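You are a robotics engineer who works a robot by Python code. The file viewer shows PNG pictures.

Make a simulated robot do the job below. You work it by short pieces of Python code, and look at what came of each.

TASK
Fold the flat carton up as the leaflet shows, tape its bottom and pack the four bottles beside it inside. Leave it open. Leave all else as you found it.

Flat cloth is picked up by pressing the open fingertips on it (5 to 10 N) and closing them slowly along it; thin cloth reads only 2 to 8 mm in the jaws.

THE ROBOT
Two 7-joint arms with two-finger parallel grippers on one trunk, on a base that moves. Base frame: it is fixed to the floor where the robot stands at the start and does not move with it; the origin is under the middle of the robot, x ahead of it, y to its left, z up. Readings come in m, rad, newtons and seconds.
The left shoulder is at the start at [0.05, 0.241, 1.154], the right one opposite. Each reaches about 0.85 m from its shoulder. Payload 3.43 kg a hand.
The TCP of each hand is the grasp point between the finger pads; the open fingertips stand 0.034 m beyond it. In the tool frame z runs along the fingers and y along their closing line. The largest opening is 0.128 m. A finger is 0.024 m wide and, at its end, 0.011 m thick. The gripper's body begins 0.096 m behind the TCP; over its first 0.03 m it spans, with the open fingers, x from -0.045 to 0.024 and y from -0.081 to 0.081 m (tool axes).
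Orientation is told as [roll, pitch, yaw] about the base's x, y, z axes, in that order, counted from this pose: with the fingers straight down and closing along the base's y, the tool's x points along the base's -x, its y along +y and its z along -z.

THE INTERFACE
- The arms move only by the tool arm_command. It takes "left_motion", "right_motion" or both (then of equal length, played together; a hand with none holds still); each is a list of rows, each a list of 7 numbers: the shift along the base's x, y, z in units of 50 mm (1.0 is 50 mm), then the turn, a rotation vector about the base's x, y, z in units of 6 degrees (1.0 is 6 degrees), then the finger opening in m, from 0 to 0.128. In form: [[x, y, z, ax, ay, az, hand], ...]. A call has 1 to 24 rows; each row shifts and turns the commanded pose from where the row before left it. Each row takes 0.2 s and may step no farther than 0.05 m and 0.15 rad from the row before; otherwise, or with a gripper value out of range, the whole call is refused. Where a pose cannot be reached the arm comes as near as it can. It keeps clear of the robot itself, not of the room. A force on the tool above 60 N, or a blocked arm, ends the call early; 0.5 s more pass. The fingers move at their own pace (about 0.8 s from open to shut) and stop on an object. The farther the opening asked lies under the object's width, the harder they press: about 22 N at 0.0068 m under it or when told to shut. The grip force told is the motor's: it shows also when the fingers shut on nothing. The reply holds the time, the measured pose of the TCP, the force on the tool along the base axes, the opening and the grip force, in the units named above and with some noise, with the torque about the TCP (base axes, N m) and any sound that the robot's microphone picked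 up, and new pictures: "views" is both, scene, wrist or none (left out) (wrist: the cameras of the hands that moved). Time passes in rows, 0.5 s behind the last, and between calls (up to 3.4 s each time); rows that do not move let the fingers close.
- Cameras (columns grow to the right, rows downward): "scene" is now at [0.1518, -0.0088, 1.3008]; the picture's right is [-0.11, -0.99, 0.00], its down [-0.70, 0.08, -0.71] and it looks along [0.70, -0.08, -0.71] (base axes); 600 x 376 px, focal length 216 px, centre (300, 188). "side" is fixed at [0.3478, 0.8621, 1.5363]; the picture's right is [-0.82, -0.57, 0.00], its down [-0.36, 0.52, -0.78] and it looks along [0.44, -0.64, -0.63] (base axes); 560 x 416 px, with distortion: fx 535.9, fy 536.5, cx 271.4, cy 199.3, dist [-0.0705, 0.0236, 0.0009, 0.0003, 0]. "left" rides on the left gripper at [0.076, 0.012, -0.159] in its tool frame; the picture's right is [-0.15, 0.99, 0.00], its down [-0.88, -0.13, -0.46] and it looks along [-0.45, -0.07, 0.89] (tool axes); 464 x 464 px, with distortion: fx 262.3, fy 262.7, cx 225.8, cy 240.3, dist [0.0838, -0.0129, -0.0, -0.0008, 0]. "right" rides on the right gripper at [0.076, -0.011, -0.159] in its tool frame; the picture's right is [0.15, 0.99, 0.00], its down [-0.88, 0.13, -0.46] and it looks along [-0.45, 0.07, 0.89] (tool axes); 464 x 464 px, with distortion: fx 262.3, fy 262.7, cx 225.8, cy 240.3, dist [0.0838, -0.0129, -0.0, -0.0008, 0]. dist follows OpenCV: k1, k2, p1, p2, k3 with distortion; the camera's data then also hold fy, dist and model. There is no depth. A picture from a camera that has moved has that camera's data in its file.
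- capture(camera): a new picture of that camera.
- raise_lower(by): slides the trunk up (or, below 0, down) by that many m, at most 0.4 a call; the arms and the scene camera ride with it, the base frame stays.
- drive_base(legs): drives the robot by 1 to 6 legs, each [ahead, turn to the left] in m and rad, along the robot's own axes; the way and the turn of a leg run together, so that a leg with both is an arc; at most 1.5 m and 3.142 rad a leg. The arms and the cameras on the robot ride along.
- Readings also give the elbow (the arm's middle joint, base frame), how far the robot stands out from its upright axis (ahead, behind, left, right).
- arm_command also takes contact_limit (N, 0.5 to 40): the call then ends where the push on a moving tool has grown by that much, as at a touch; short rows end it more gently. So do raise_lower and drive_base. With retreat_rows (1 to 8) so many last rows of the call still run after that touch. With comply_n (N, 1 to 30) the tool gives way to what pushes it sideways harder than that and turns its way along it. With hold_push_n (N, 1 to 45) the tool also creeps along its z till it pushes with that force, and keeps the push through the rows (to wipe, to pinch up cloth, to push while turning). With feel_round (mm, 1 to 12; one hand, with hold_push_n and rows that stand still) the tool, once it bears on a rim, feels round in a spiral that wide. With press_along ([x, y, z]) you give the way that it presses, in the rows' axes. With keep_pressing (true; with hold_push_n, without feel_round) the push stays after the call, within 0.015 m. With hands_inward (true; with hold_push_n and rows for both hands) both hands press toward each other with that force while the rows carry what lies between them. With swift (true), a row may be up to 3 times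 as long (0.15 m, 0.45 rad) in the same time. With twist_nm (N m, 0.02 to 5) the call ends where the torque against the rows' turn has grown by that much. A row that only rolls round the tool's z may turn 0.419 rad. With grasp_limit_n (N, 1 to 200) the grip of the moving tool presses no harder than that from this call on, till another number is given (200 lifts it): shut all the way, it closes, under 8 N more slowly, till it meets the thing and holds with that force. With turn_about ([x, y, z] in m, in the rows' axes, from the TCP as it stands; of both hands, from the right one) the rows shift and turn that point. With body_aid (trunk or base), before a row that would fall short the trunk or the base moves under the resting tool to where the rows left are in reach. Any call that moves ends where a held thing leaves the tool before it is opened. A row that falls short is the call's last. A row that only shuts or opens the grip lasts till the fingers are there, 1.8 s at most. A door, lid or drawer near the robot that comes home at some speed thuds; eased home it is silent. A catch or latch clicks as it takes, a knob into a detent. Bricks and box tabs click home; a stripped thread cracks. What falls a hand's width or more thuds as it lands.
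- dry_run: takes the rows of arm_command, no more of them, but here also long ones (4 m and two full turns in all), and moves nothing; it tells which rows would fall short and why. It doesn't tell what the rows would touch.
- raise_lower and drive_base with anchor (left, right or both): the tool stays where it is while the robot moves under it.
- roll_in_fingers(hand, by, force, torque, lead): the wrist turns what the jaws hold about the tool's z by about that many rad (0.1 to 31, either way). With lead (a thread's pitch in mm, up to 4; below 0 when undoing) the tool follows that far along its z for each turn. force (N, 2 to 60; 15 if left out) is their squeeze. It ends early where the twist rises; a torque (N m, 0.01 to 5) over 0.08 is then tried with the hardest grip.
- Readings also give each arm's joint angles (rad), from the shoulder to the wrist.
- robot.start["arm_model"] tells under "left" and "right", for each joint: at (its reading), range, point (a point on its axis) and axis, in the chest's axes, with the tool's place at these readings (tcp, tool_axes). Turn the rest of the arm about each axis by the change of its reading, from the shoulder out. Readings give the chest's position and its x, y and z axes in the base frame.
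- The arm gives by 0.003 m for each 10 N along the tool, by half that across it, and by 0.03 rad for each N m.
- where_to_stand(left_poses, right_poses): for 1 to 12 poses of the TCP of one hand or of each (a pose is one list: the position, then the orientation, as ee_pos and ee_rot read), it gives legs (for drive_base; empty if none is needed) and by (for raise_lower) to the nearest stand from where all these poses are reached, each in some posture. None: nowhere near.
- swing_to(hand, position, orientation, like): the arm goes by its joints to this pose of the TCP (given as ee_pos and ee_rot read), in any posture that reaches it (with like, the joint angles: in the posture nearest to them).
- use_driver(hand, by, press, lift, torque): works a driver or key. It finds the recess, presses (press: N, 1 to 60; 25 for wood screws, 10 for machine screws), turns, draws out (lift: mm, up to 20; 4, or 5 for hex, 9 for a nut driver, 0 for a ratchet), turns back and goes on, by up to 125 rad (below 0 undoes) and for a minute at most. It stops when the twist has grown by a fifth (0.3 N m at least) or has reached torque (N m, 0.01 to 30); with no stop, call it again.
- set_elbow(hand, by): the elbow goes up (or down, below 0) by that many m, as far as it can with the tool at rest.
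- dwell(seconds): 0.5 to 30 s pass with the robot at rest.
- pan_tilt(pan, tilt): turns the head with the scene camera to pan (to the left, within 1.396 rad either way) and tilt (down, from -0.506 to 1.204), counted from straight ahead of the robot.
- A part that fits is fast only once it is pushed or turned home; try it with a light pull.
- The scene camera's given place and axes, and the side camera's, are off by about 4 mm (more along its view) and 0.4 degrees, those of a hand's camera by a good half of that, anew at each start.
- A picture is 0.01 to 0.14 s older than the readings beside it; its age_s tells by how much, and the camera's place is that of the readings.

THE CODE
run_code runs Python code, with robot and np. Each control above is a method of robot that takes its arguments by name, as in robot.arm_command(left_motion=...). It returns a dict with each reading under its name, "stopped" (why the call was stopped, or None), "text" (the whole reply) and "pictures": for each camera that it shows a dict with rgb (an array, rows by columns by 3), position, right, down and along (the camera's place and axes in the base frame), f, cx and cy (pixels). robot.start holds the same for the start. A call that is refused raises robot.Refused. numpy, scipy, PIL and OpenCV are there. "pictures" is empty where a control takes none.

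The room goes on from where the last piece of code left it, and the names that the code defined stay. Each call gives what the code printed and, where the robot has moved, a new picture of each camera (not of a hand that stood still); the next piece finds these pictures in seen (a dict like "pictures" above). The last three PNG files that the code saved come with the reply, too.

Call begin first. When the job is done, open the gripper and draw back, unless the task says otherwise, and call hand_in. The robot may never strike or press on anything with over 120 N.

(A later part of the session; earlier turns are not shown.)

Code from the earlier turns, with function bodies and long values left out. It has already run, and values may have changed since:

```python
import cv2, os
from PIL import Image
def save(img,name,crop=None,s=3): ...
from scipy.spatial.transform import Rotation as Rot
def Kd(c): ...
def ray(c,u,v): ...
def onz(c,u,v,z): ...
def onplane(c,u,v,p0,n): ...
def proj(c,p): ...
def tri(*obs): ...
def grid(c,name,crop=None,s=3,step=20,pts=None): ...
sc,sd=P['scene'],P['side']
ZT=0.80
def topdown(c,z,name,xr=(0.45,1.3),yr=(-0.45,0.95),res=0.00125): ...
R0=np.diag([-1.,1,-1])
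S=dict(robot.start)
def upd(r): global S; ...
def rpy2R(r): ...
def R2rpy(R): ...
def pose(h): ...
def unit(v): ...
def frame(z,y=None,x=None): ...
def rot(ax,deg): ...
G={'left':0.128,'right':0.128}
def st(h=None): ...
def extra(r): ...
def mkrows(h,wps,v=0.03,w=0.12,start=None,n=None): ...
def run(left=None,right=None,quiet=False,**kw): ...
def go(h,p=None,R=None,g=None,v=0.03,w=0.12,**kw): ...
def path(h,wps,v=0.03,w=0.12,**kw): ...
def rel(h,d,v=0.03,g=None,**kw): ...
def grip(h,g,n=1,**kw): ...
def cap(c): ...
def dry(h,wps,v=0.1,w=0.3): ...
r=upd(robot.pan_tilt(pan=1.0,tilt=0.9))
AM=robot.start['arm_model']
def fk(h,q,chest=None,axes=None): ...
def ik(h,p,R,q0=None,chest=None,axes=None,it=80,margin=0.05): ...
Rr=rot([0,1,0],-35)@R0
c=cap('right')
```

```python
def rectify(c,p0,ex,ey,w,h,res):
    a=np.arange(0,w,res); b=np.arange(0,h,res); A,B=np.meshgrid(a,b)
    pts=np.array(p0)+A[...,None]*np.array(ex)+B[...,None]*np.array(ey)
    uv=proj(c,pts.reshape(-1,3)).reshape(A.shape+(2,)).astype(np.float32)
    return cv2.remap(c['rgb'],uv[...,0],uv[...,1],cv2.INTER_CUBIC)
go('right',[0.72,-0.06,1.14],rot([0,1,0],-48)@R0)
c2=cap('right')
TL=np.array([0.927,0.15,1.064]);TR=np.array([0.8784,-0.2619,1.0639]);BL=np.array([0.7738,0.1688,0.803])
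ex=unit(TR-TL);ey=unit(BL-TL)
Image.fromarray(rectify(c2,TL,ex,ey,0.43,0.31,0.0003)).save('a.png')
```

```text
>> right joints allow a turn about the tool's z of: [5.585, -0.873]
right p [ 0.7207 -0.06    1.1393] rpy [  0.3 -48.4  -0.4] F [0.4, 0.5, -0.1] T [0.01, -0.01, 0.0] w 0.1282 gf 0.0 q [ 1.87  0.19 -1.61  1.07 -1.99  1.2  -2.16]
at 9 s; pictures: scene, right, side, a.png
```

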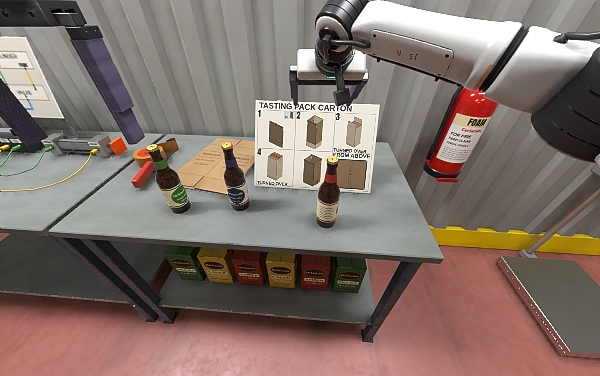

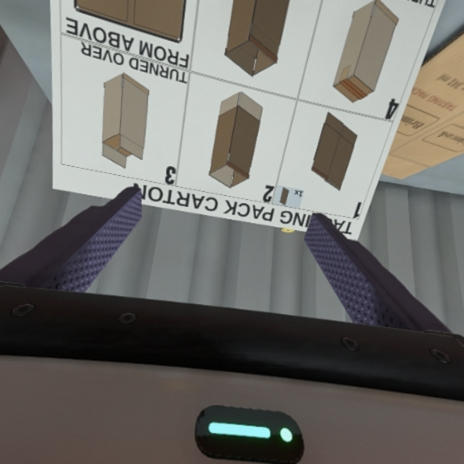

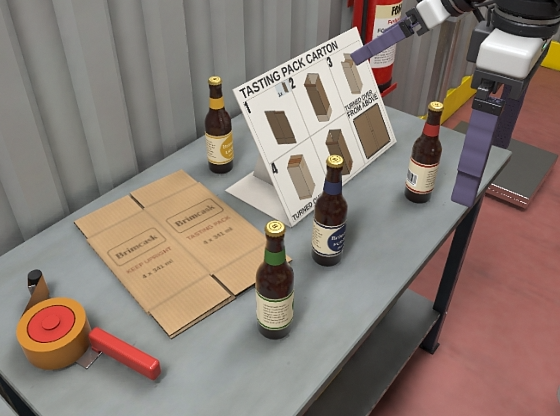

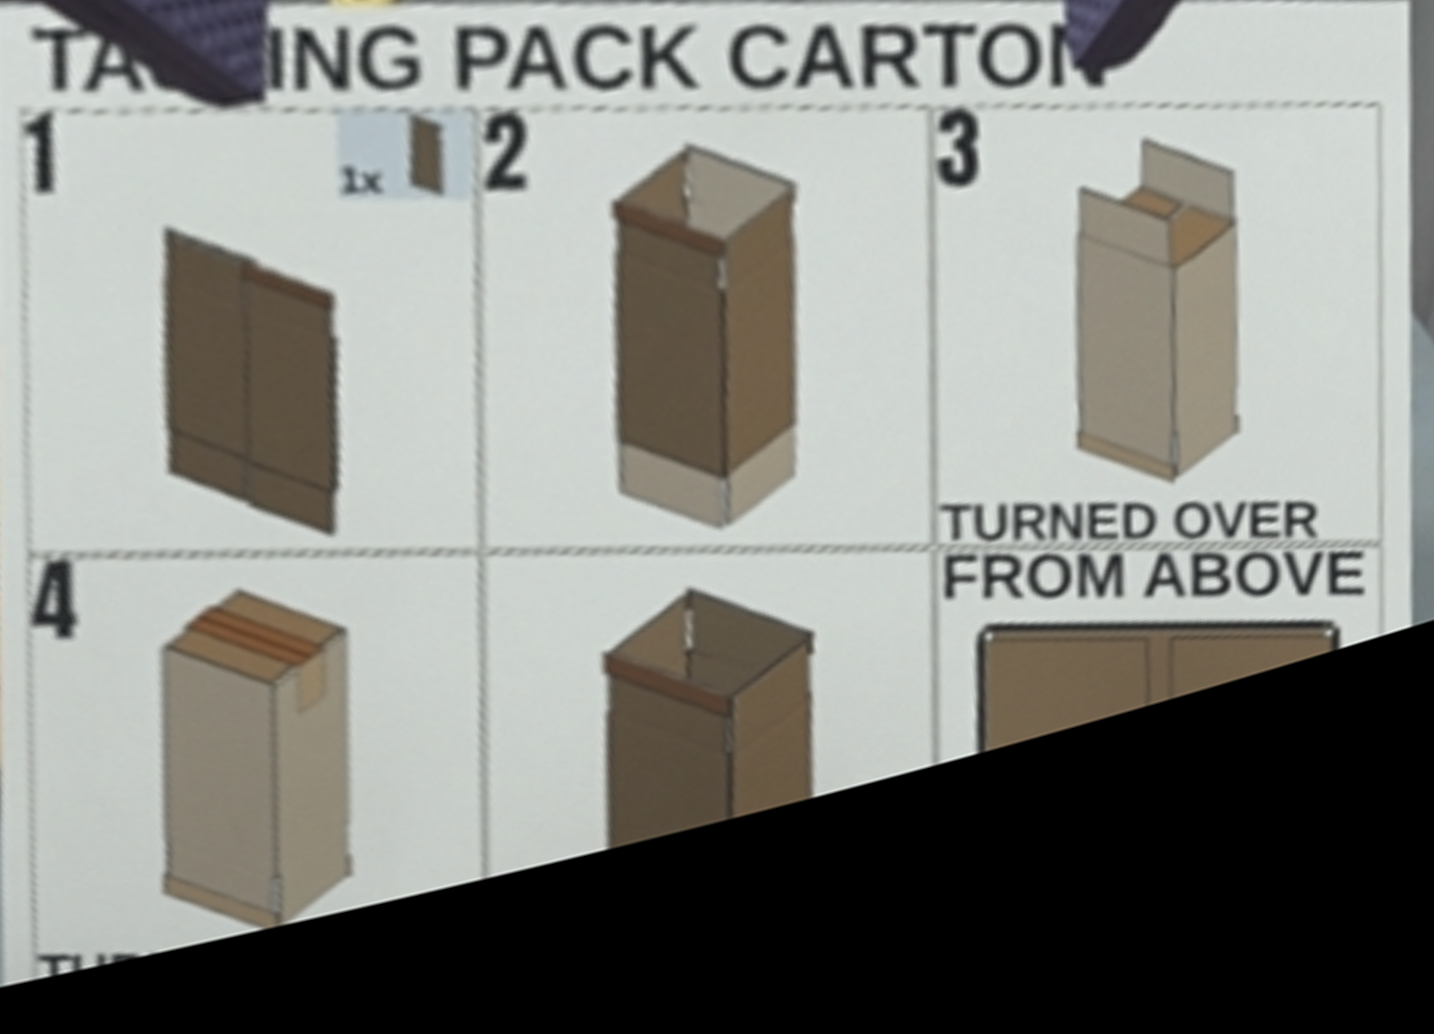

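```python
path('right',[([0.45,-0.2,1.2],R0),([0.33,-0.3,1.15],rot([0,1,0],15)@R0)])
c=cap('right'); grid(c,'a.png',(0,0,464,300),2)
print(S['stands out'])
```

```text
>> right joints allow a turn about the tool's z of: [5.411, -0.698]
right p [ 0.3287 -0.2992  1.1521] rpy [ 0.1 14.9  0.1] F [-1.2, 0.4, 0.4] T [-0.01, 0.02, 0.02] w 0.1282 gf 0.0 q [ 2.48  0.98 -1.99  1.79 -0.82  2.   -2.3 ]
[0.479, 0.28, 0.525, 0.559]
at 13 s; pictures: scene, right, side, a.png
```

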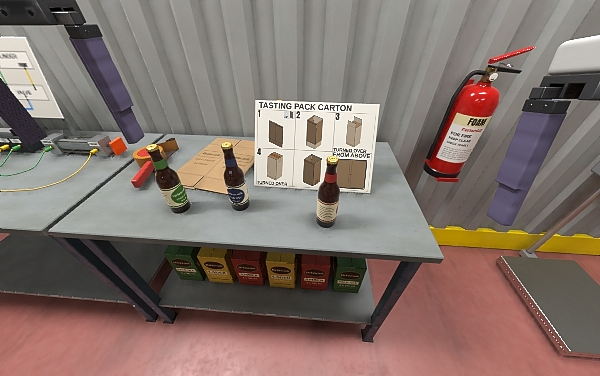

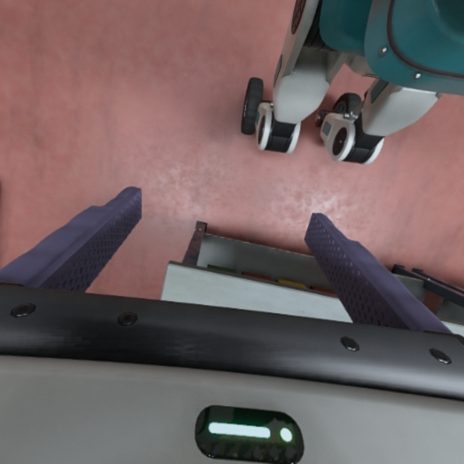

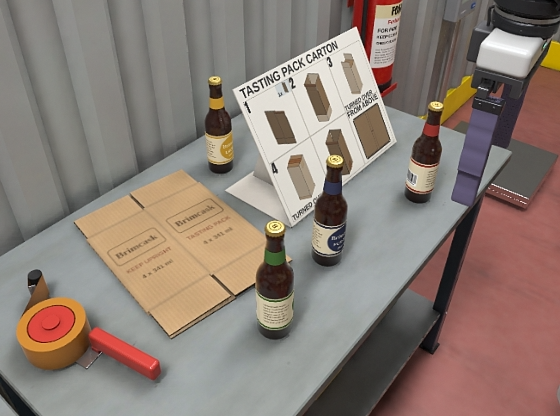

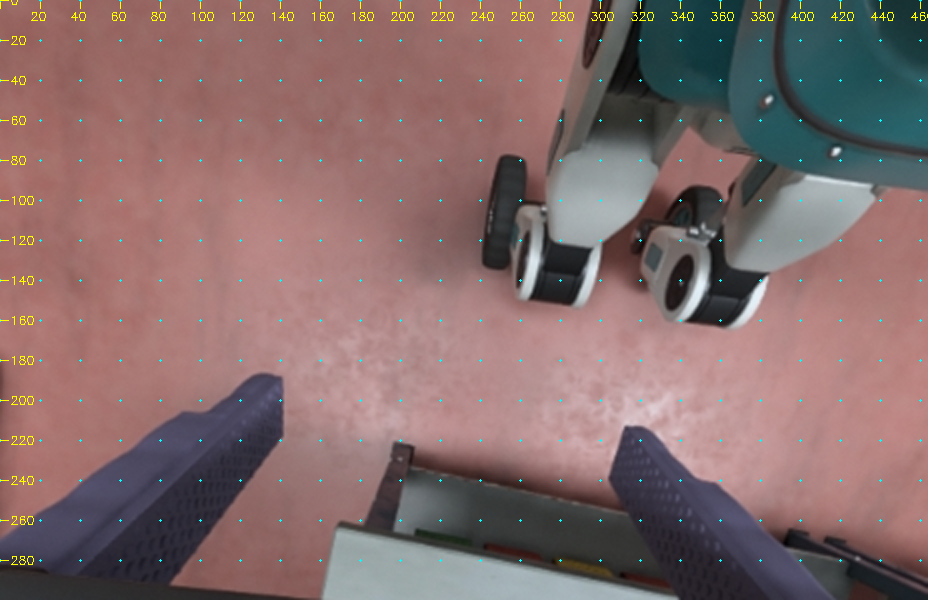

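```python
TH=np.radians(-4.6)
RT=rot([0,0,1],np.degrees(TH))
def W(u,v,z): return RT@np.array([u,v,z],float)
def T(p): return RT.T@np.array(p,float)
def FR(z,y=None,x=None): return RT@frame(z,y,x)
def stt(h=None):
    for h in ([h] if h else ['left','right']):
        p,R=pose(h); R=RT.T@R
        print(h,'uvz',T(p),'z',np.round(R[:,2],3),'y',np.round(R[:,1],3),'F',np.round(T(S[h+'_wrist_force']),1),'T',np.round(T(S[h+'_wrist_torque']),2),'w',S[h+'_grip_width'],'gf',S[h+'_gripper_force'],'q',np.round(S[h+'_joint angles'],2))
st=stt
run(left=mkrows('left',[([0.38,0.22,1.2],R0)]),right=mkrows('right',[([0.38,-0.22,1.2],R0)]))
def base(): 
    x,y,h=S['robot x, y, heading']; return T([x,y,0])[:2],np.degrees(h-TH)
def drive_to(u,v,ahead=0.0,hd=0):
    x,y,h=S['robot x, y, heading']; hf=TH+np.radians(hd)
    t=W(u,v,0)-ahead*np.array([np.cos(hf),np.sin(hf),0]); d=t[:2]-[x,y]; a=np.arctan2(d[1],d[0]); L=float(np.linalg.norm(d))
    wrap=lambda a:float((a+np.pi)%(2*np.pi)-np.pi)
    if abs(wrap(a-h))>np.pi/2+0.05: a+=np.pi; L=-L
    legs=[[0,wrap(a-h)],[L,0],[0,wrap(hf-a)]]+([[ahead,0]] if ahead else [])
    r=upd(robot.drive_base(legs=legs)); extra(r); print(r['stopped'],base(),S['stands out']); return r
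drive_to(0.2,0.42,0.1); st()
```

```text
>> left joints allow a turn about the tool's z of: [0.873, -5.585] | right joints allow a turn about the tool's z of: [5.585, -0.873]
left uvz [0.3605 0.2506 1.202 ] z [ 0.002  0.002 -1.   ] y [-0.081  0.997  0.002] F [-0.6  1.   0.8] T [-0.02  0.01  0.04] w 0.1281 gf 0.0 q [ 2.48  0.76 -1.83  1.69 -0.88  1.87 -2.2 ]
right uvz [ 0.3977 -0.1882  1.2028] z [-0.008  0.004 -1.   ] y [-0.081  0.997  0.005] F [0.2 0.4 0.5] T [-0.01 -0.02 -0.01] w 0.1282 gf 0.0 q [ 2.51  0.74 -1.89  1.67 -0.86  1.85 -2.22]
None (array([0.181 , 0.4316]), np.float64(3.6259717482776006)) [0.432, 0.28, 0.509, 0.507]
left uvz [0.5414 0.6763 1.2002] z [-0.001  0.001 -1.   ] y [-0.06   0.998  0.001] F [-0.5  0.2  0. ] T [ 0.01  0.01 -0.03] w 0.1281 gf 0.1 q [ 2.47  0.76 -1.83  1.69 -0.88  1.87 -2.2 ]
right uvz [0.5749 0.2373 1.2019] z [-0.008  0.002 -1.   ] y [-0.067  0.998  0.003] F [1.1 0.3 1.1] T [0.01 0.03 0.  ] w 0.1282 gf 0.1 q [ 2.51  0.74 -1.89  1.67 -0.86  1.85 -2.22]
at 25 s; pictures: scene, right, left, side
```

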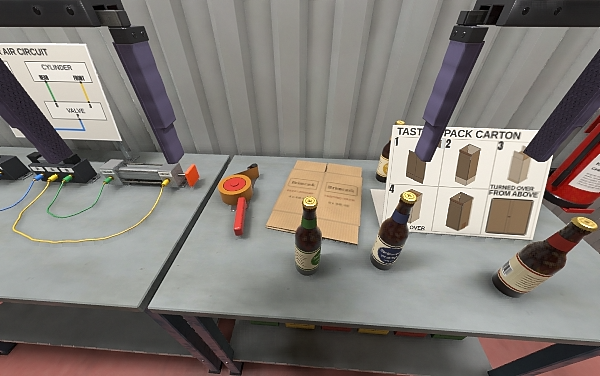

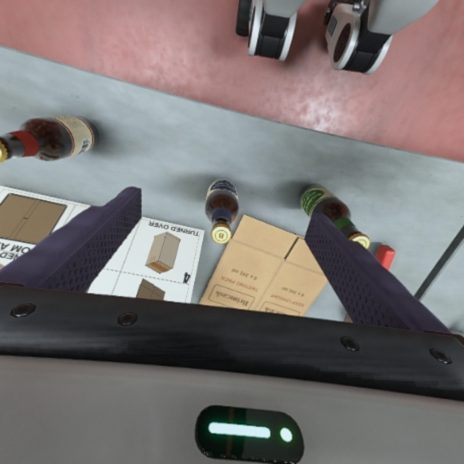

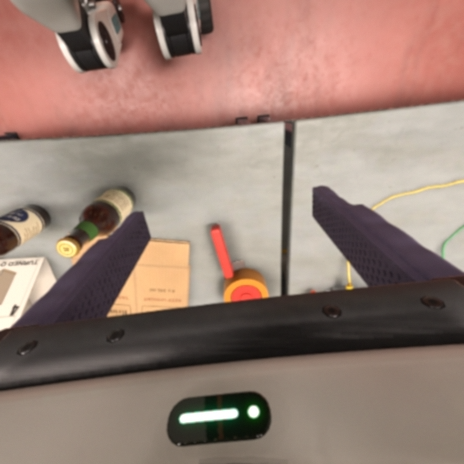

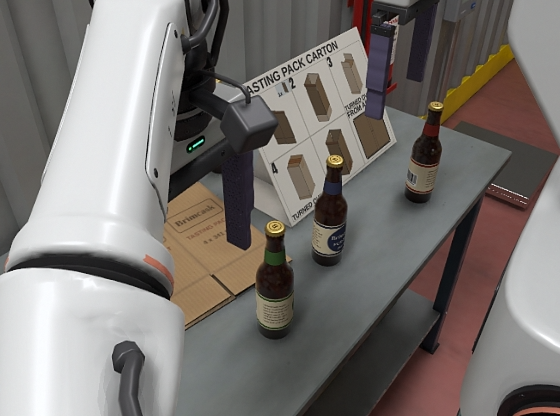

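```python
seen0=dict(seen)
r=upd(robot.drive_base(legs=[[0,float(np.radians(-3.6))],[0.04,0]])); extra(r); print(r['stopped'],base())
def findcap(c,p,rad=14):
    q=proj(c,p); u,v=int(round(q[0])),int(round(q[1]))
    im=c['rgb'].astype(int); H,Wd=im.shape[:2]
    x0,y0=max(0,u-rad),max(0,v-rad); sub=im[y0:v+rad+1,x0:u+rad+1]
    m=((sub[...,0]>140)&(sub[...,1]>125)&(sub[...,1]>0.8*sub[...,0])&(sub[...,2]<0.8*sub[...,1])).astype(np.uint8)
    m=cv2.morphologyEx(m,cv2.MORPH_CLOSE,np.ones((3,3),np.uint8))
    cs,_=cv2.findContours(m,cv2.RETR_EXTERNAL,cv2.CHAIN_APPROX_NONE)
    if not cs: return None
    h=cv2.convexHull(max(cs,key=cv2.contourArea)); M=cv2.moments(h)
    if M['m00']==0: return None
    return x0+M['m10']/M['m00'],y0+M['m01']/M['m00']
caps=dict(red=[0.6062,-0.0802,1.0245],blue=[0.676,0.1953,1.0227],green=[0.6645,0.3905,1.0243])
for n,p in caps.items():
    for cn,c in list(seen0.items()):
        q=findcap(c,p)
        if q: print(n,cn,np.round(q,1),np.round(proj(c,p),1),T(onz(c,*q,1.021)))
```

```text
None (array([0.2183, 0.4304]), np.float64(0.13092919797957894))
red scene [584.6 222.3] [588.2 222.6] [ 0.6144 -0.0315  1.021 ]
red right [  2.  156.1] [ -6.4 153.5] [ 0.6127 -0.0255  1.021 ]
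red left [ 67.6 253.6] [-304.9  263.6] [0.6398 0.4367 1.021 ]
red side [436.4 104.9] [435.3 106.7] [ 0.6145 -0.0459  1.021 ]
blue scene [410.2 196.4] [410.3 197. ] [0.6619 0.2473 1.021 ]
blue right [223.4 237. ] [220.5 234.9] [0.6614 0.2539 1.021 ]
blue left [348.6 277.1] [-63.2 275.6] [0.7173 0.8502 1.021 ]
blue side [334.9 159.3] [335.5 162.2] [0.6649 0.2403 1.021 ]
green scene [310. 201.] [310.1 201.4] [0.6355 0.4428 1.021 ]
green right [364.1 241.7] [357.2 244.4] [0.6263 0.4522 1.021 ]
green left [ 66.1 248.4] [ 68.2 249.2] [0.6313 0.4377 1.021 ]
green side [274.8 226.5] [275.6 228.7] [0.6372 0.4367 1.021 ]
at 26 s; pictures: scene, right, left, side
```

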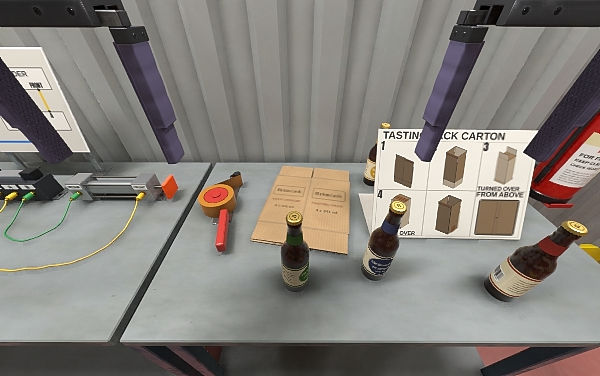

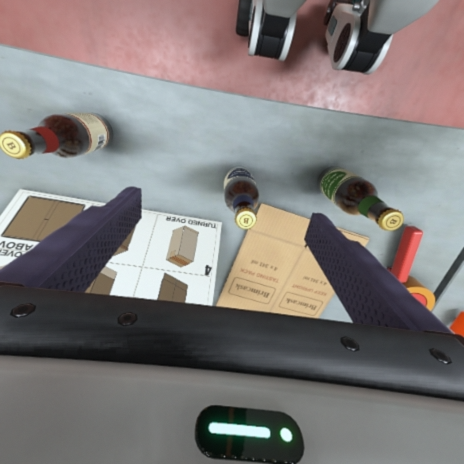

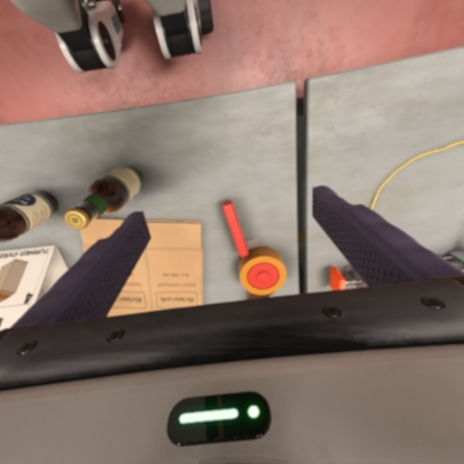

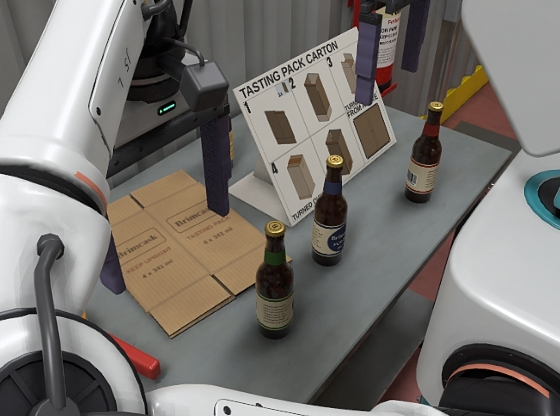

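```python
RD=RT@R0
for n,p in caps.items():
    obs=[]
    for c in [seen0['right'],seen['right'],seen['left'],seen0['left'],seen['scene'],seen0['scene']]:
        q=proj(c,p)
        if 12<q[0]<c['rgb'].shape[1]-12:
            q=findcap(c,p)
            if q: obs.append((c,*q))
    pp,e=tri(*obs); print(n,T(pp),e)
go('right',W(0.66,0.25,1.10),RD,0.08)
c=cap('right'); q=findcap(c,caps['blue'],22); print(q,T(onz(c,*q,1.024)))
```

```text
red [ 0.611  -0.0332  1.0235] [0.0025 0.0025]
blue [0.6565 0.2524 1.0282] [0.0016 0.0016 0.0012 0.0021]
green [0.6274 0.4439 1.0284] [0.005  0.0028 0.0024 0.0007 0.0011 0.0012]
  >> right joints allow a turn about the tool's z of: [5.411, -0.873]
right uvz [0.6595 0.2519 1.1006] z [-0.003  0.001 -1.   ] y [-0.004  1.     0.001] F [ 0.4 -0.5 -0.4] T [ 0.   -0.05 -0.01] w 0.0795 gf 0.1 q [ 2.29  0.64 -1.95  1.68 -1.    1.6  -2.21]
(221.8756169792695, 192.47614346824614) [0.6541 0.2469 1.024 ]
at 28 s; pictures: scene, right, side
```

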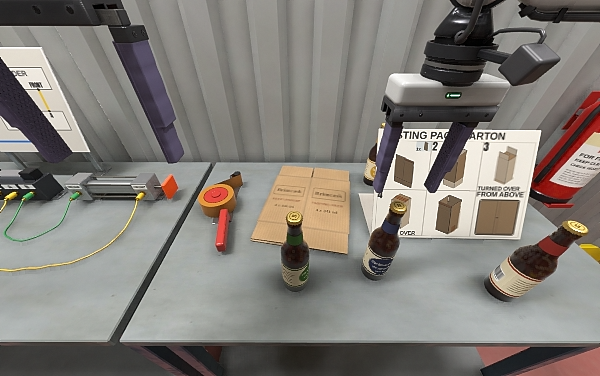

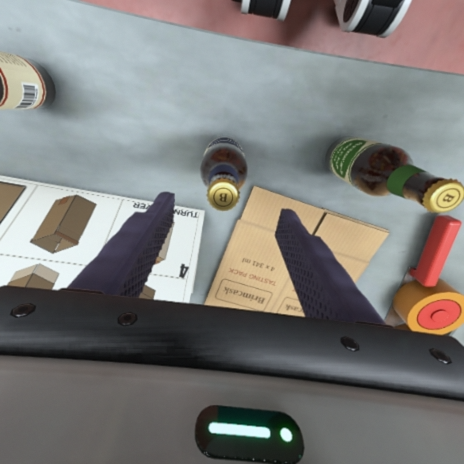

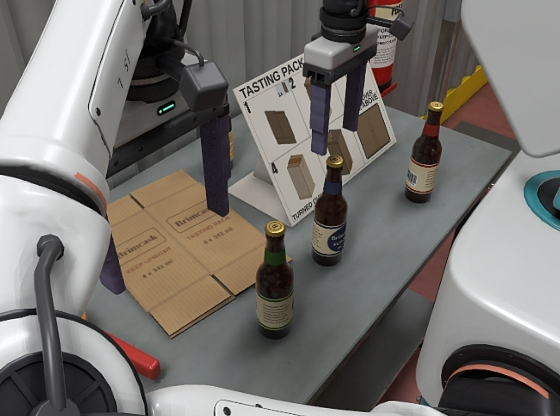

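```python
go('right',W(0.655,0.249,1.025),RD,0.06,v=0.02)
grip('right',0.0,grasp_limit_n=25)
rel('right',[0,0,0.03],v=0.01)
```

```text
>> right joints allow a turn about the tool's z of: [5.411, -0.873]
right uvz [0.6537 0.2481 1.0251] z [ 0.004 -0.001 -1.   ] y [ 0.006  1.    -0.001] F [0.5 0.  0.4] T [-0.    0.03 -0.03] w 0.0597 gf 0.2 q [ 2.2   0.69 -2.02  1.83 -1.13  1.43 -2.13]
  >> right joints allow a turn about the tool's z of: [5.411, -0.873]
right uvz [0.6537 0.2484 1.0251] z [ 0.007 -0.    -1.   ] y [0.008 1.    0.   ] F [ 0.8 -0.  -0.4] T [ 0.   -0.02  0.04] w 0.0312 gf 21.9 q [ 2.2   0.69 -2.02  1.83 -1.13  1.43 -2.13]
  >> right joints allow a turn about the tool's z of: [5.411, -0.873]
right uvz [0.6526 0.2475 1.0546] z [ 0.005 -0.001 -1.   ] y [ 0.007  1.    -0.001] F [ 0.4  0.  -6.5] T [0.01 0.06 0.02] w 0.0312 gf 22.0 q [ 2.24  0.69 -2.    1.8  -1.08  1.49 -2.15]
at 31 s; pictures: scene, right, side
```

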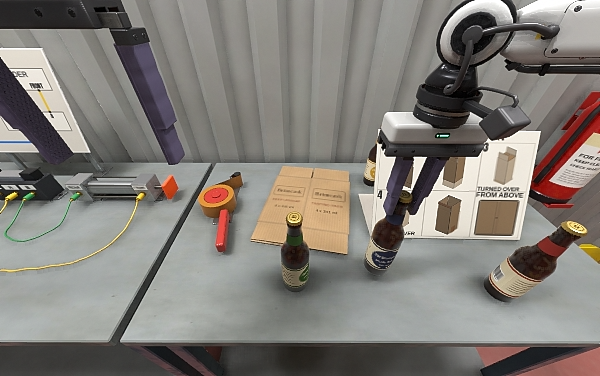

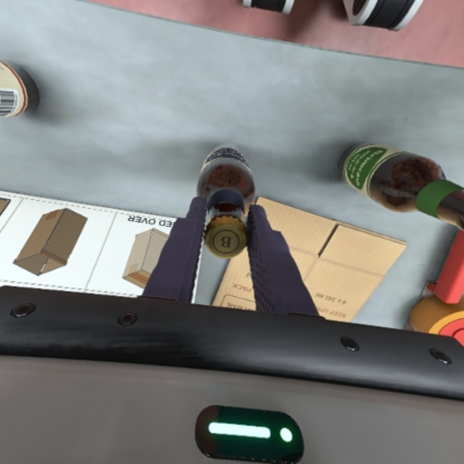

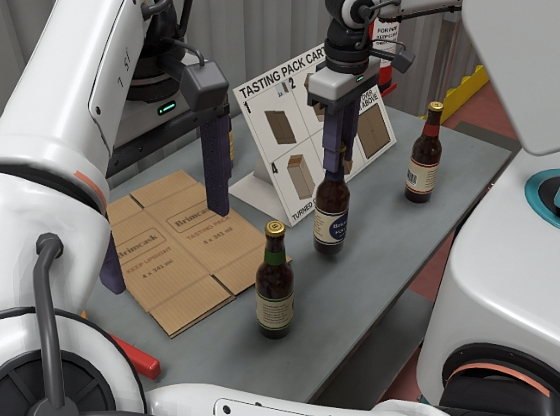

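```python
def extra(r):
    keys=('time','left_','right_','trunk travel','robot x','stands out','chest','head pan','left joints allow','right joints allow')
    ls=[l for l in r['text'].split('\n') if l.strip() and not l.startswith(keys)]
    if ls: print('  >>',' | '.join(ls))
wp=[(W(0.70,0.1,1.055),RD),(W(0.70,-0.12,1.055),RD),(W(0.60,-0.24,1.055),RD),(W(0.60,-0.24,1.03),RD)]
r=robot.dry_run(right_motion=mkrows('right',wp,0.05)); print(r['text'])
```

```text
right hand would fall short: row 8, 9, 10, 11, 12, 13 (row 8: joint 7 at its end (1 is at the shoulder); short by 0.016 m and 0.0 rad; another posture of the arm reaches the last pose; with body_aid the robot looks for a place from which the rows are in reach)
at 31 s; pictures: scene, side
```

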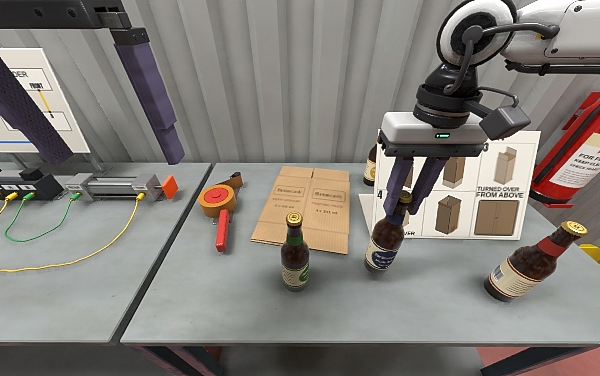

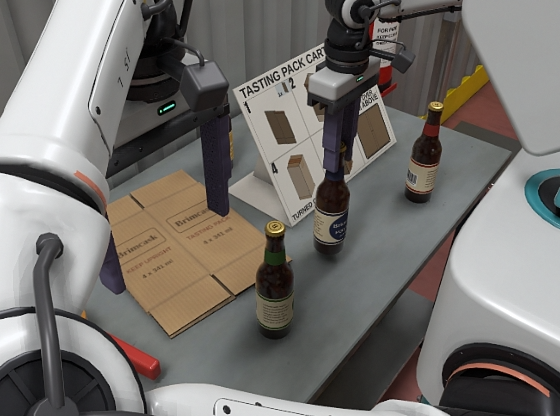

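```python
def RY(d): return rot([0,0,1],d)@RD
def ok(h,wps,v=0.06,w=0.3):
    rows=mkrows(h,wps,v,w)
    while len(rows)>24:
        v*=1.3;w*=1.3; rows=mkrows(h,wps,v,w)
    t=robot.dry_run(**{h+'_motion':rows})['text']; print(t); return 'fall short' not in t
wp=[(W(0.70,0.1,1.055),RY(-20)),(W(0.70,-0.10,1.055),RY(-45)),(W(0.60,-0.24,1.055),RY(-50)),(W(0.60,-0.24,1.032),RY(-50))]
if ok('right',wp):
    path('right',wp,v=0.025)
    rel('right',[0,0,-0.015],v=0.003,contact_limit=5)
```

```text
every row is in reach
right uvz [ 0.6041 -0.2402  1.0305] z [ 0.002  0.003 -1.   ] y [0.765 0.644 0.003] F [-0.1 -0.7 -5.3] T [ 0.02 -0.02  0.  ] w 0.0312 gf 22.0 q [ 2.33  1.33 -2.18  0.97 -1.51  1.77 -2.67]
  >> stopped in row 5 (right hand): the force on the tool changed by as much as was asked; the commanded pose now lies on the row's line, as far along as the tool got
STOPPED stopped in row 5 (right hand): the force on the tool changed by as much as was asked; the commanded pose now lies on the row's line, as far along as the tool got
right uvz [ 0.6036 -0.2416  1.0241] z [ 0.002  0.003 -1.   ] y [0.765 0.644 0.003] F [ 0.1  0.2 -3.6] T [-0.02  0.03 -0.01] w 0.0312 gf 21.7 q [ 2.32  1.35 -2.18  0.99 -1.51  1.76 -2.67]
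at 38 s; pictures: scene, right, side
```

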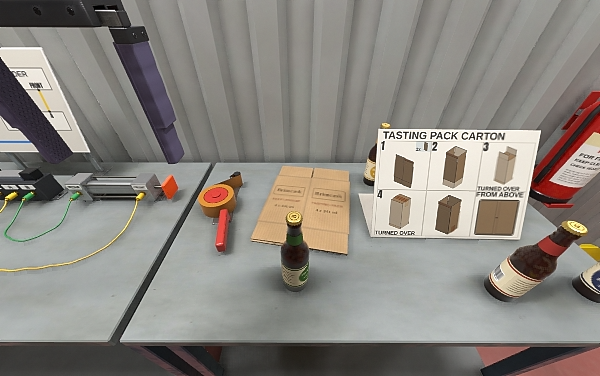

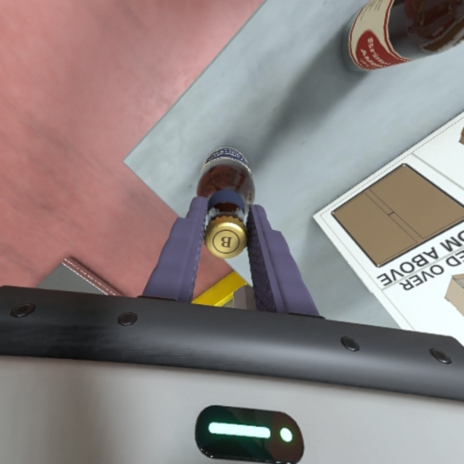

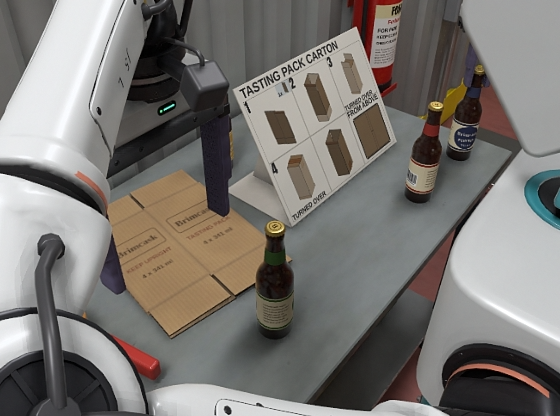

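```python
rel('right',[0,0,-0.001],quiet=True)
grip('right',0.06,2,quiet=True)
BOT={'blue':(0.604,-0.2415)}
wp=[(W(0.604,-0.2415,1.11),None),(W(0.60,0.1,1.11),RY(-20)),(W(0.628,0.444,1.10),RY(0),0.07)]
if ok('right',wp): path('right',wp,v=0.04)
c=cap('right'); q=findcap(c,caps['green'],24); print(q,T(onz(c,*q,1.024)))
```

```text
every row is in reach
right uvz [0.6293 0.4421 1.1005] z [-0.002 -0.002 -1.   ] y [ 0.003  1.    -0.002] F [ 0.2  0.5 -1. ] T [-0.02  0.02  0.  ] w 0.0698 gf 0.1 q [ 2.22  0.15 -1.8   1.48 -0.92  1.54 -1.9 ]
(221.27004219409284, 218.67651195499298) [0.6478 0.4408 1.024 ]
at 44 s; pictures: scene, right, side
```

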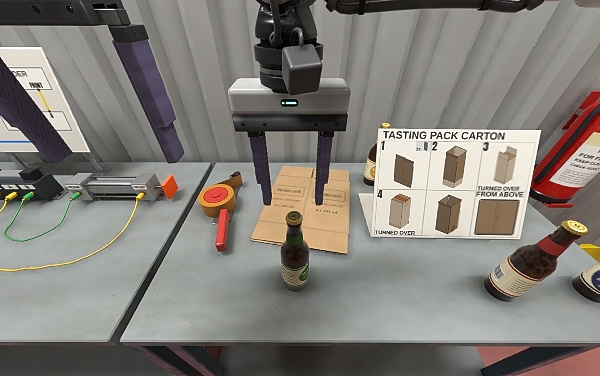

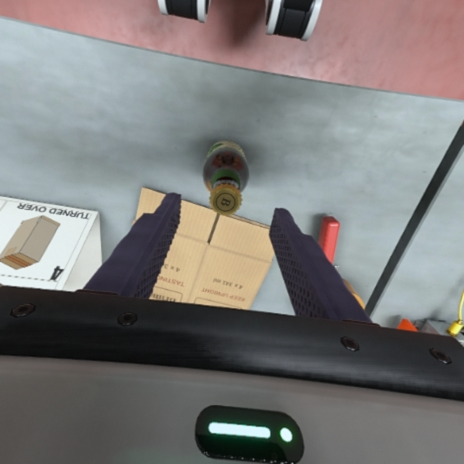

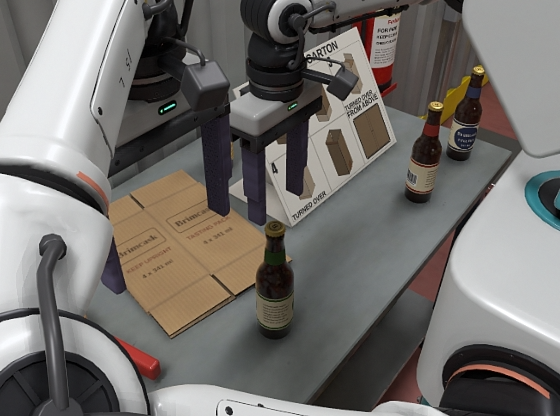

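```python
p=T(onz(c,226,201,1.024)); print(p)
go('right',W(p[0]+0.001,p[1],1.025),RD,0.06,v=0.02,quiet=True)
grip('right',0.0,quiet=True)
rel('right',[0,0,0.03],v=0.01)
wp=[(W(0.63,0.25,1.055),RY(-10)),(W(0.70,0.1,1.055),RY(-20)),(W(0.70,-0.08,1.055),RY(-45)),(W(0.67,-0.15,1.055),RY(-50)),(W(0.67,-0.15,1.032),RY(-50))]
if S['right_wrist_force'][2]<-4 and ok('right',wp):
    path('right',wp,v=0.025)
    rel('right',[0,0,-0.015],v=0.003,contact_limit=5)
```

```text
[0.6296 0.4428 1.024 ]
right uvz [0.631  0.445  1.0562] z [ 0.006 -0.004 -1.   ] y [-0.005  1.    -0.004] F [-0.9 -0.1 -5.4] T [-0.01  0.02 -0.01] w 0.0302 gf 22.5 q [ 2.17  0.15 -1.86  1.56 -0.97  1.43 -1.86]
every row is in reach
right uvz [ 0.6693 -0.1508  1.0295] z [-0.001  0.01  -1.   ] y [0.768 0.64  0.006] F [ 0.8 -0.  -6. ] T [0.01 0.   0.02] w 0.0302 gf 21.5 q [ 2.26  1.19 -2.2   1.12 -1.36  1.69 -2.4 ]
  >> stopped in row 5 (right hand): the force on the tool changed by as much as was asked; the commanded pose now lies on the row's line, as far along as the tool got
STOPPED stopped in row 5 (right hand): the force on the tool changed by as much as was asked; the commanded pose now lies on the row's line, as far along as the tool got
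right uvz [ 0.6669 -0.1502  1.023 ] z [ 0.001  0.008 -1.   ] y [0.768 0.64  0.006] F [-1.5 -0.1 -3.8] T [-0.02 -0.02 -0.01] w 0.0302 gf 21.9 q [ 2.25  1.21 -2.2   1.13 -1.36  1.68 -2.4 ]
at 56 s; pictures: scene, right, side
```

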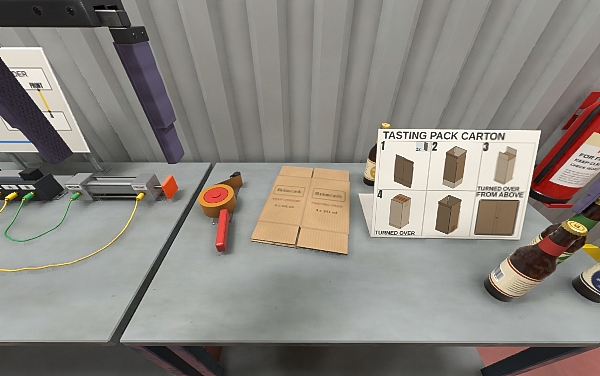

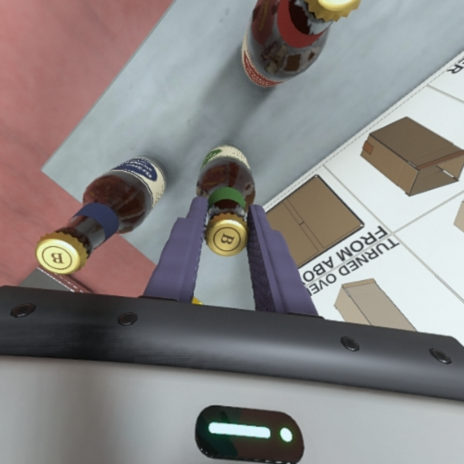

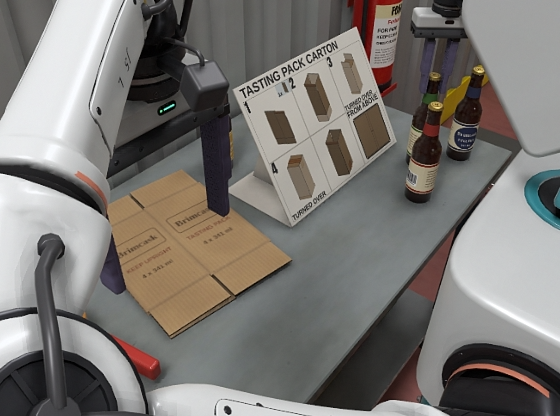

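```python
rel('right',[0,0,-0.001],quiet=True)
grip('right',0.06,2,quiet=True)
BOT['green']=(0.668,-0.150)
path('right',[(W(0.668,-0.15,1.10),None),(W(0.611,-0.031,1.10),RY(-50),0.07)],v=0.03)
c=cap('right'); q=findcap(c,caps['red'],22); print(q,T(onz(c,*q,1.024)))
```

```text
right uvz [ 0.6091 -0.0322  1.0984] z [ 0.    -0.005 -1.   ] y [ 0.769  0.64  -0.003] F [0.1 0.  0.2] T [ 0.    0.   -0.02] w 0.0704 gf 0.1 q [ 2.48  1.31 -2.09  1.66 -1.32  1.92 -1.93]
(225.52005730659025, 198.74021012416426) [ 0.6074 -0.0328  1.024 ]
at 60 s; pictures: scene, right, side
```

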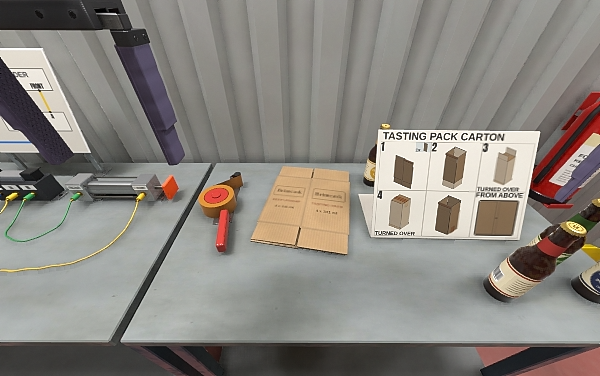

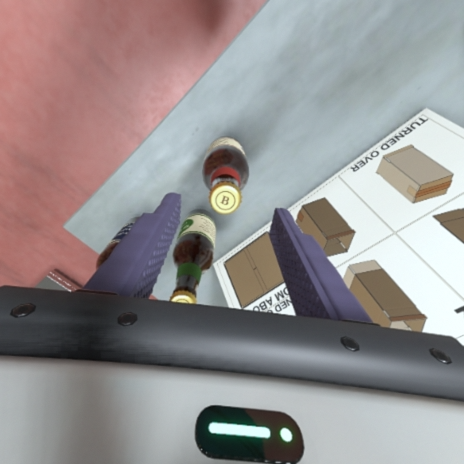

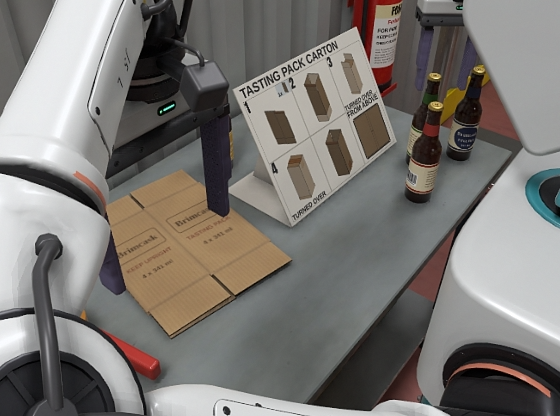

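```python
go('right',W(0.608,-0.0325,1.025),RY(-50),0.06,v=0.02,quiet=True)
grip('right',0.0,quiet=True)
rel('right',[0,0,0.02],v=0.01)
path('right',[(W(0.568,-0.135,1.045),None),(W(0.568,-0.135,1.032),None)],v=0.02,quiet=True)
rel('right',[0,0,-0.015],v=0.003,contact_limit=5)
BOT['red']=tuple(T(pose('right')[0])[:2])
rel('right',[0,0,-0.001],quiet=True)
grip('right',0.06,2,quiet=True)
rel('right',[0,0,0.09],quiet=True)
path('right',[(W(0.55,0.15,1.15),RY(0))],v=0.04)
wp=[(W(0.80,0.70,1.08),rot(W(0,1,0),-15)@RD),(W(0.88,0.70,1.0),rot(W(0,1,0),-25)@RD)]
ok('left',wp)
```

```text
right uvz [ 0.6093 -0.034   1.0459] z [ 0.  0. -1.] y [0.765 0.644 0.   ] F [ 0.8  0.3 -5. ] T [-0.01 -0.01  0.01] w 0.0298 gf 21.8 q [ 2.38  1.38 -2.08  1.73 -1.38  1.83 -1.93]
  >> stopped in row 4 (right hand): the force on the tool changed by as much as was asked; the commanded pose now lies on the row's line, as far along as the tool got
STOPPED stopped in row 4 (right hand): the force on the tool changed by as much as was asked; the commanded pose now lies on the row's line, as far along as the tool got
right uvz [ 0.5695 -0.1325  1.0254] z [ 0.     0.001 -1.   ] y [0.765 0.644 0.001] F [ 0.8 -0.8 -4.8] T [-0.    0.02 -0.02] w 0.0298 gf 22.0 q [ 2.36  1.58 -2.01  1.6  -1.57  1.92 -2.25]
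right uvz [0.5517 0.1486 1.1535] z [ 0.001  0.004 -1.   ] y [-0.003  1.     0.004] F [ 0.4 -0.5  0.7] T [ 0.   -0.01  0.02] w 0.0599 gf 0.1 q [ 2.61  1.04 -2.    1.98 -0.92  1.83 -2.23]
every row is in reach
at 71 s; pictures: scene, right, side
```

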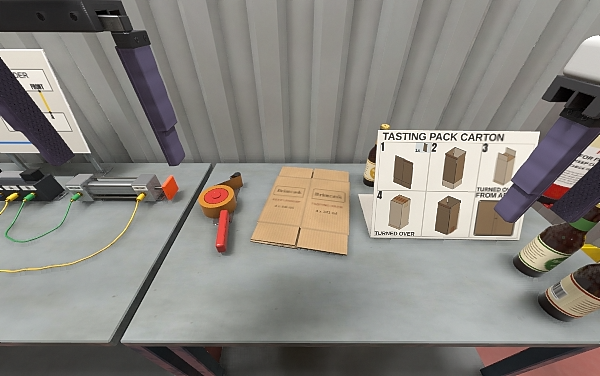

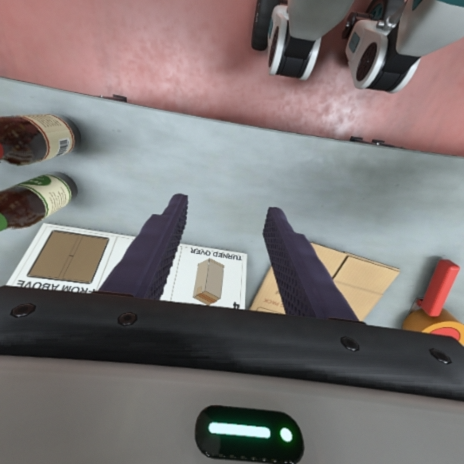

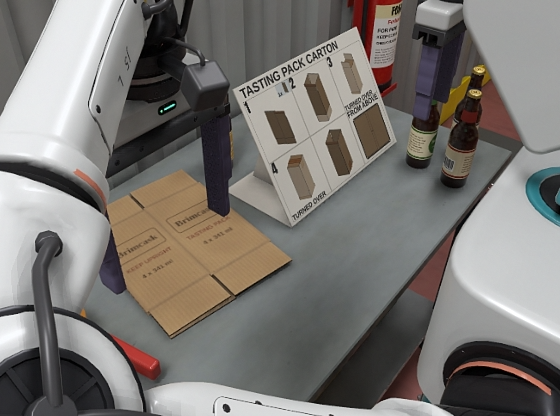

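```python
wp=[(W(0.80,0.69,1.08),rot(W(0,1,0),-15)@RD),(W(0.95,0.68,0.98),rot(W(0,1,0),-30)@RD)]
if ok('left',wp): path('left',wp)
gl1=cap('left'); 
def tdT(c,z,name,ur,vr,res=0.0005):
    c2=dict(c)
    for k in ('position','right','down','along'): c2[k]=T(c[k])
    topdown(c2,z,name,ur,vr,res)
grid(gl1,'a.png',(100,0,380,290),4)
```

```text
every row is in reach
left uvz [0.9491 0.6822 0.982 ] z [ 0.502  0.001 -0.865] y [-0.001  1.     0.001] F [-0.6  0.5  0.1] T [ 0.   -0.02  0.  ] w 0.1281 gf 0.2 q [ 1.79  0.44 -1.95  0.93 -1.49  1.   -2.63]
at 75 s; pictures: scene, left, side, a.png
```

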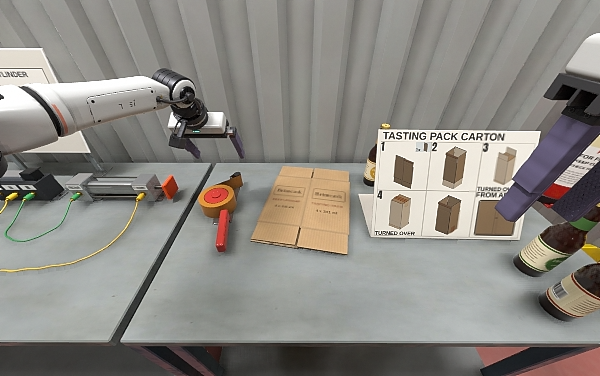

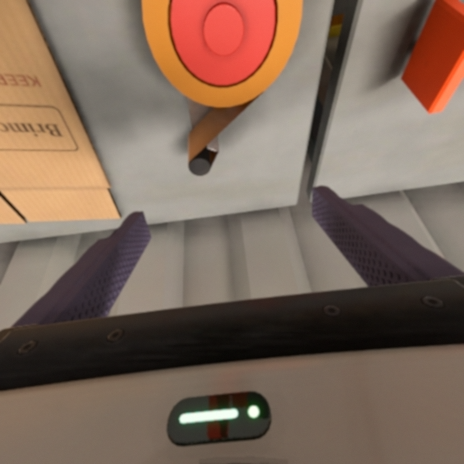

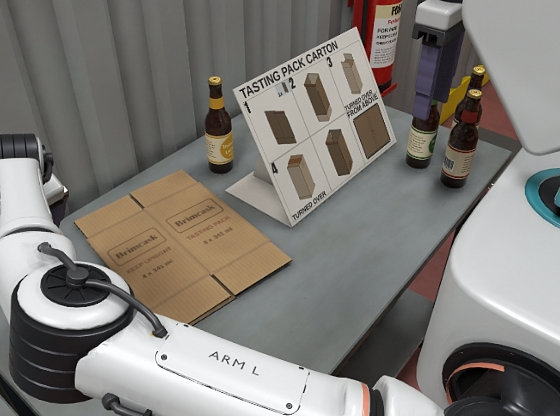

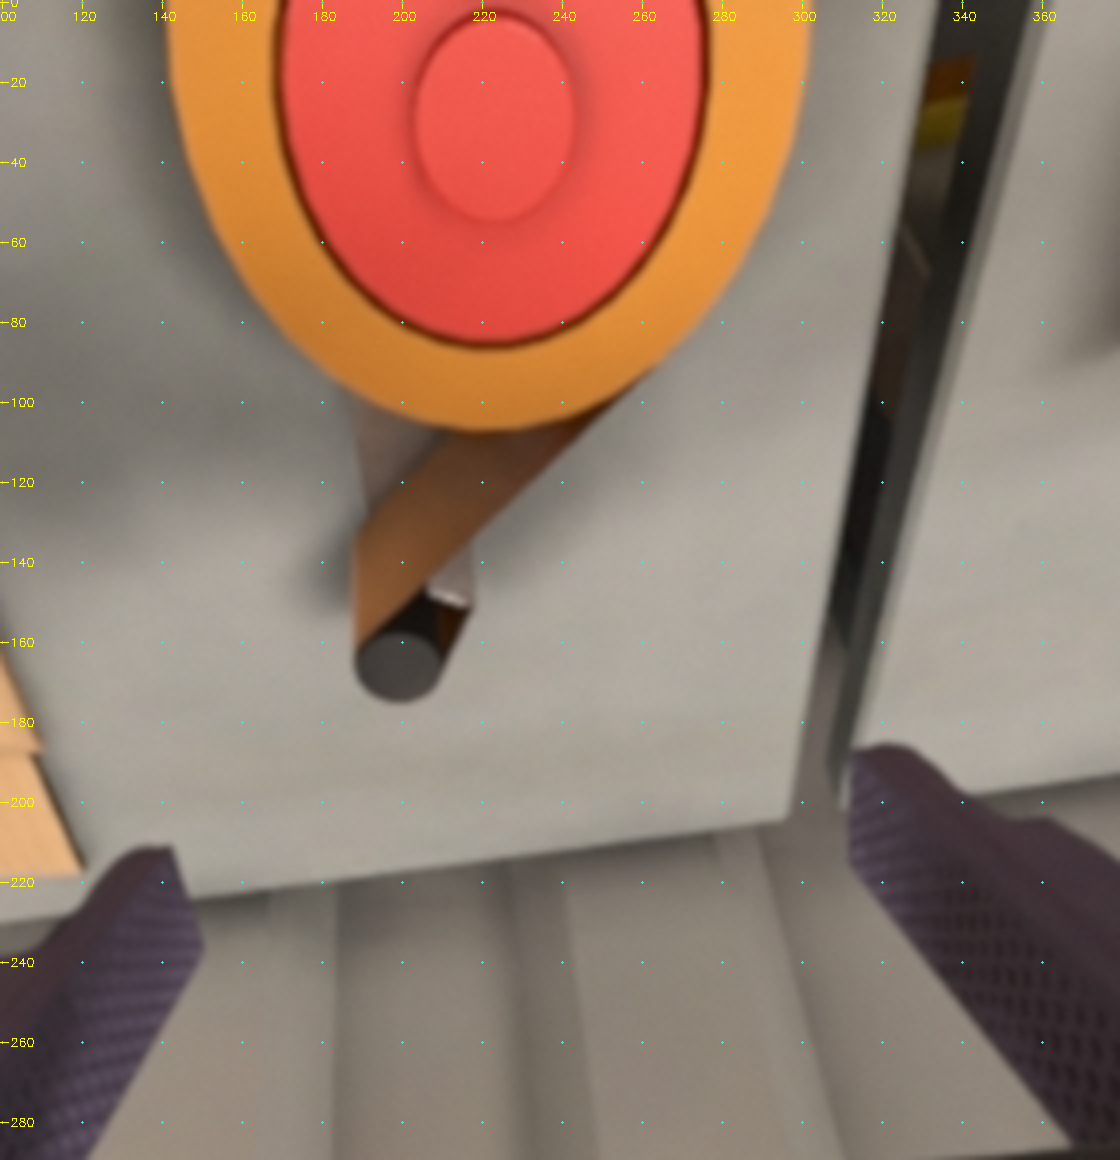

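```python
go('left',W(0.86,0.68,1.0),rot(W(0,1,0),-10)@RD)
gl2=cap('left'); 
tdT(gl2,0.86,'a.png',(0.66,1.06),(0.55,0.82),0.0005)
wp=[(W(0.88,0.60,0.98),rot([0,0,1],35)@rot(W(0,1,0),-20)@RD)]
if ok('left',wp): path('left',wp)
gl3=cap('left'); grid(gl3,'b.png',(100,0,420,290),3)
```

```text
left uvz [0.861  0.6803 0.9982] z [ 0.178  0.    -0.984] y [0.004 1.    0.001] F [-0.6  0.7  0.1] T [ 0.03 -0.02  0.01] w 0.1281 gf 0.2 q [ 1.88  0.47 -1.95  0.99 -1.29  1.37 -2.67]
every row is in reach
left uvz [0.8804 0.6002 0.9806] z [ 0.273  0.194 -0.942] y [-0.58   0.815  0.   ] F [ 0.6  1.  -1. ] T [-0.02 -0.01 -0.01] w 0.1281 gf 0.1 q [ 1.87  0.19 -2.05  0.93 -1.42  1.33 -1.83]
at 78 s; pictures: scene, left, side, a.png, b.png
```

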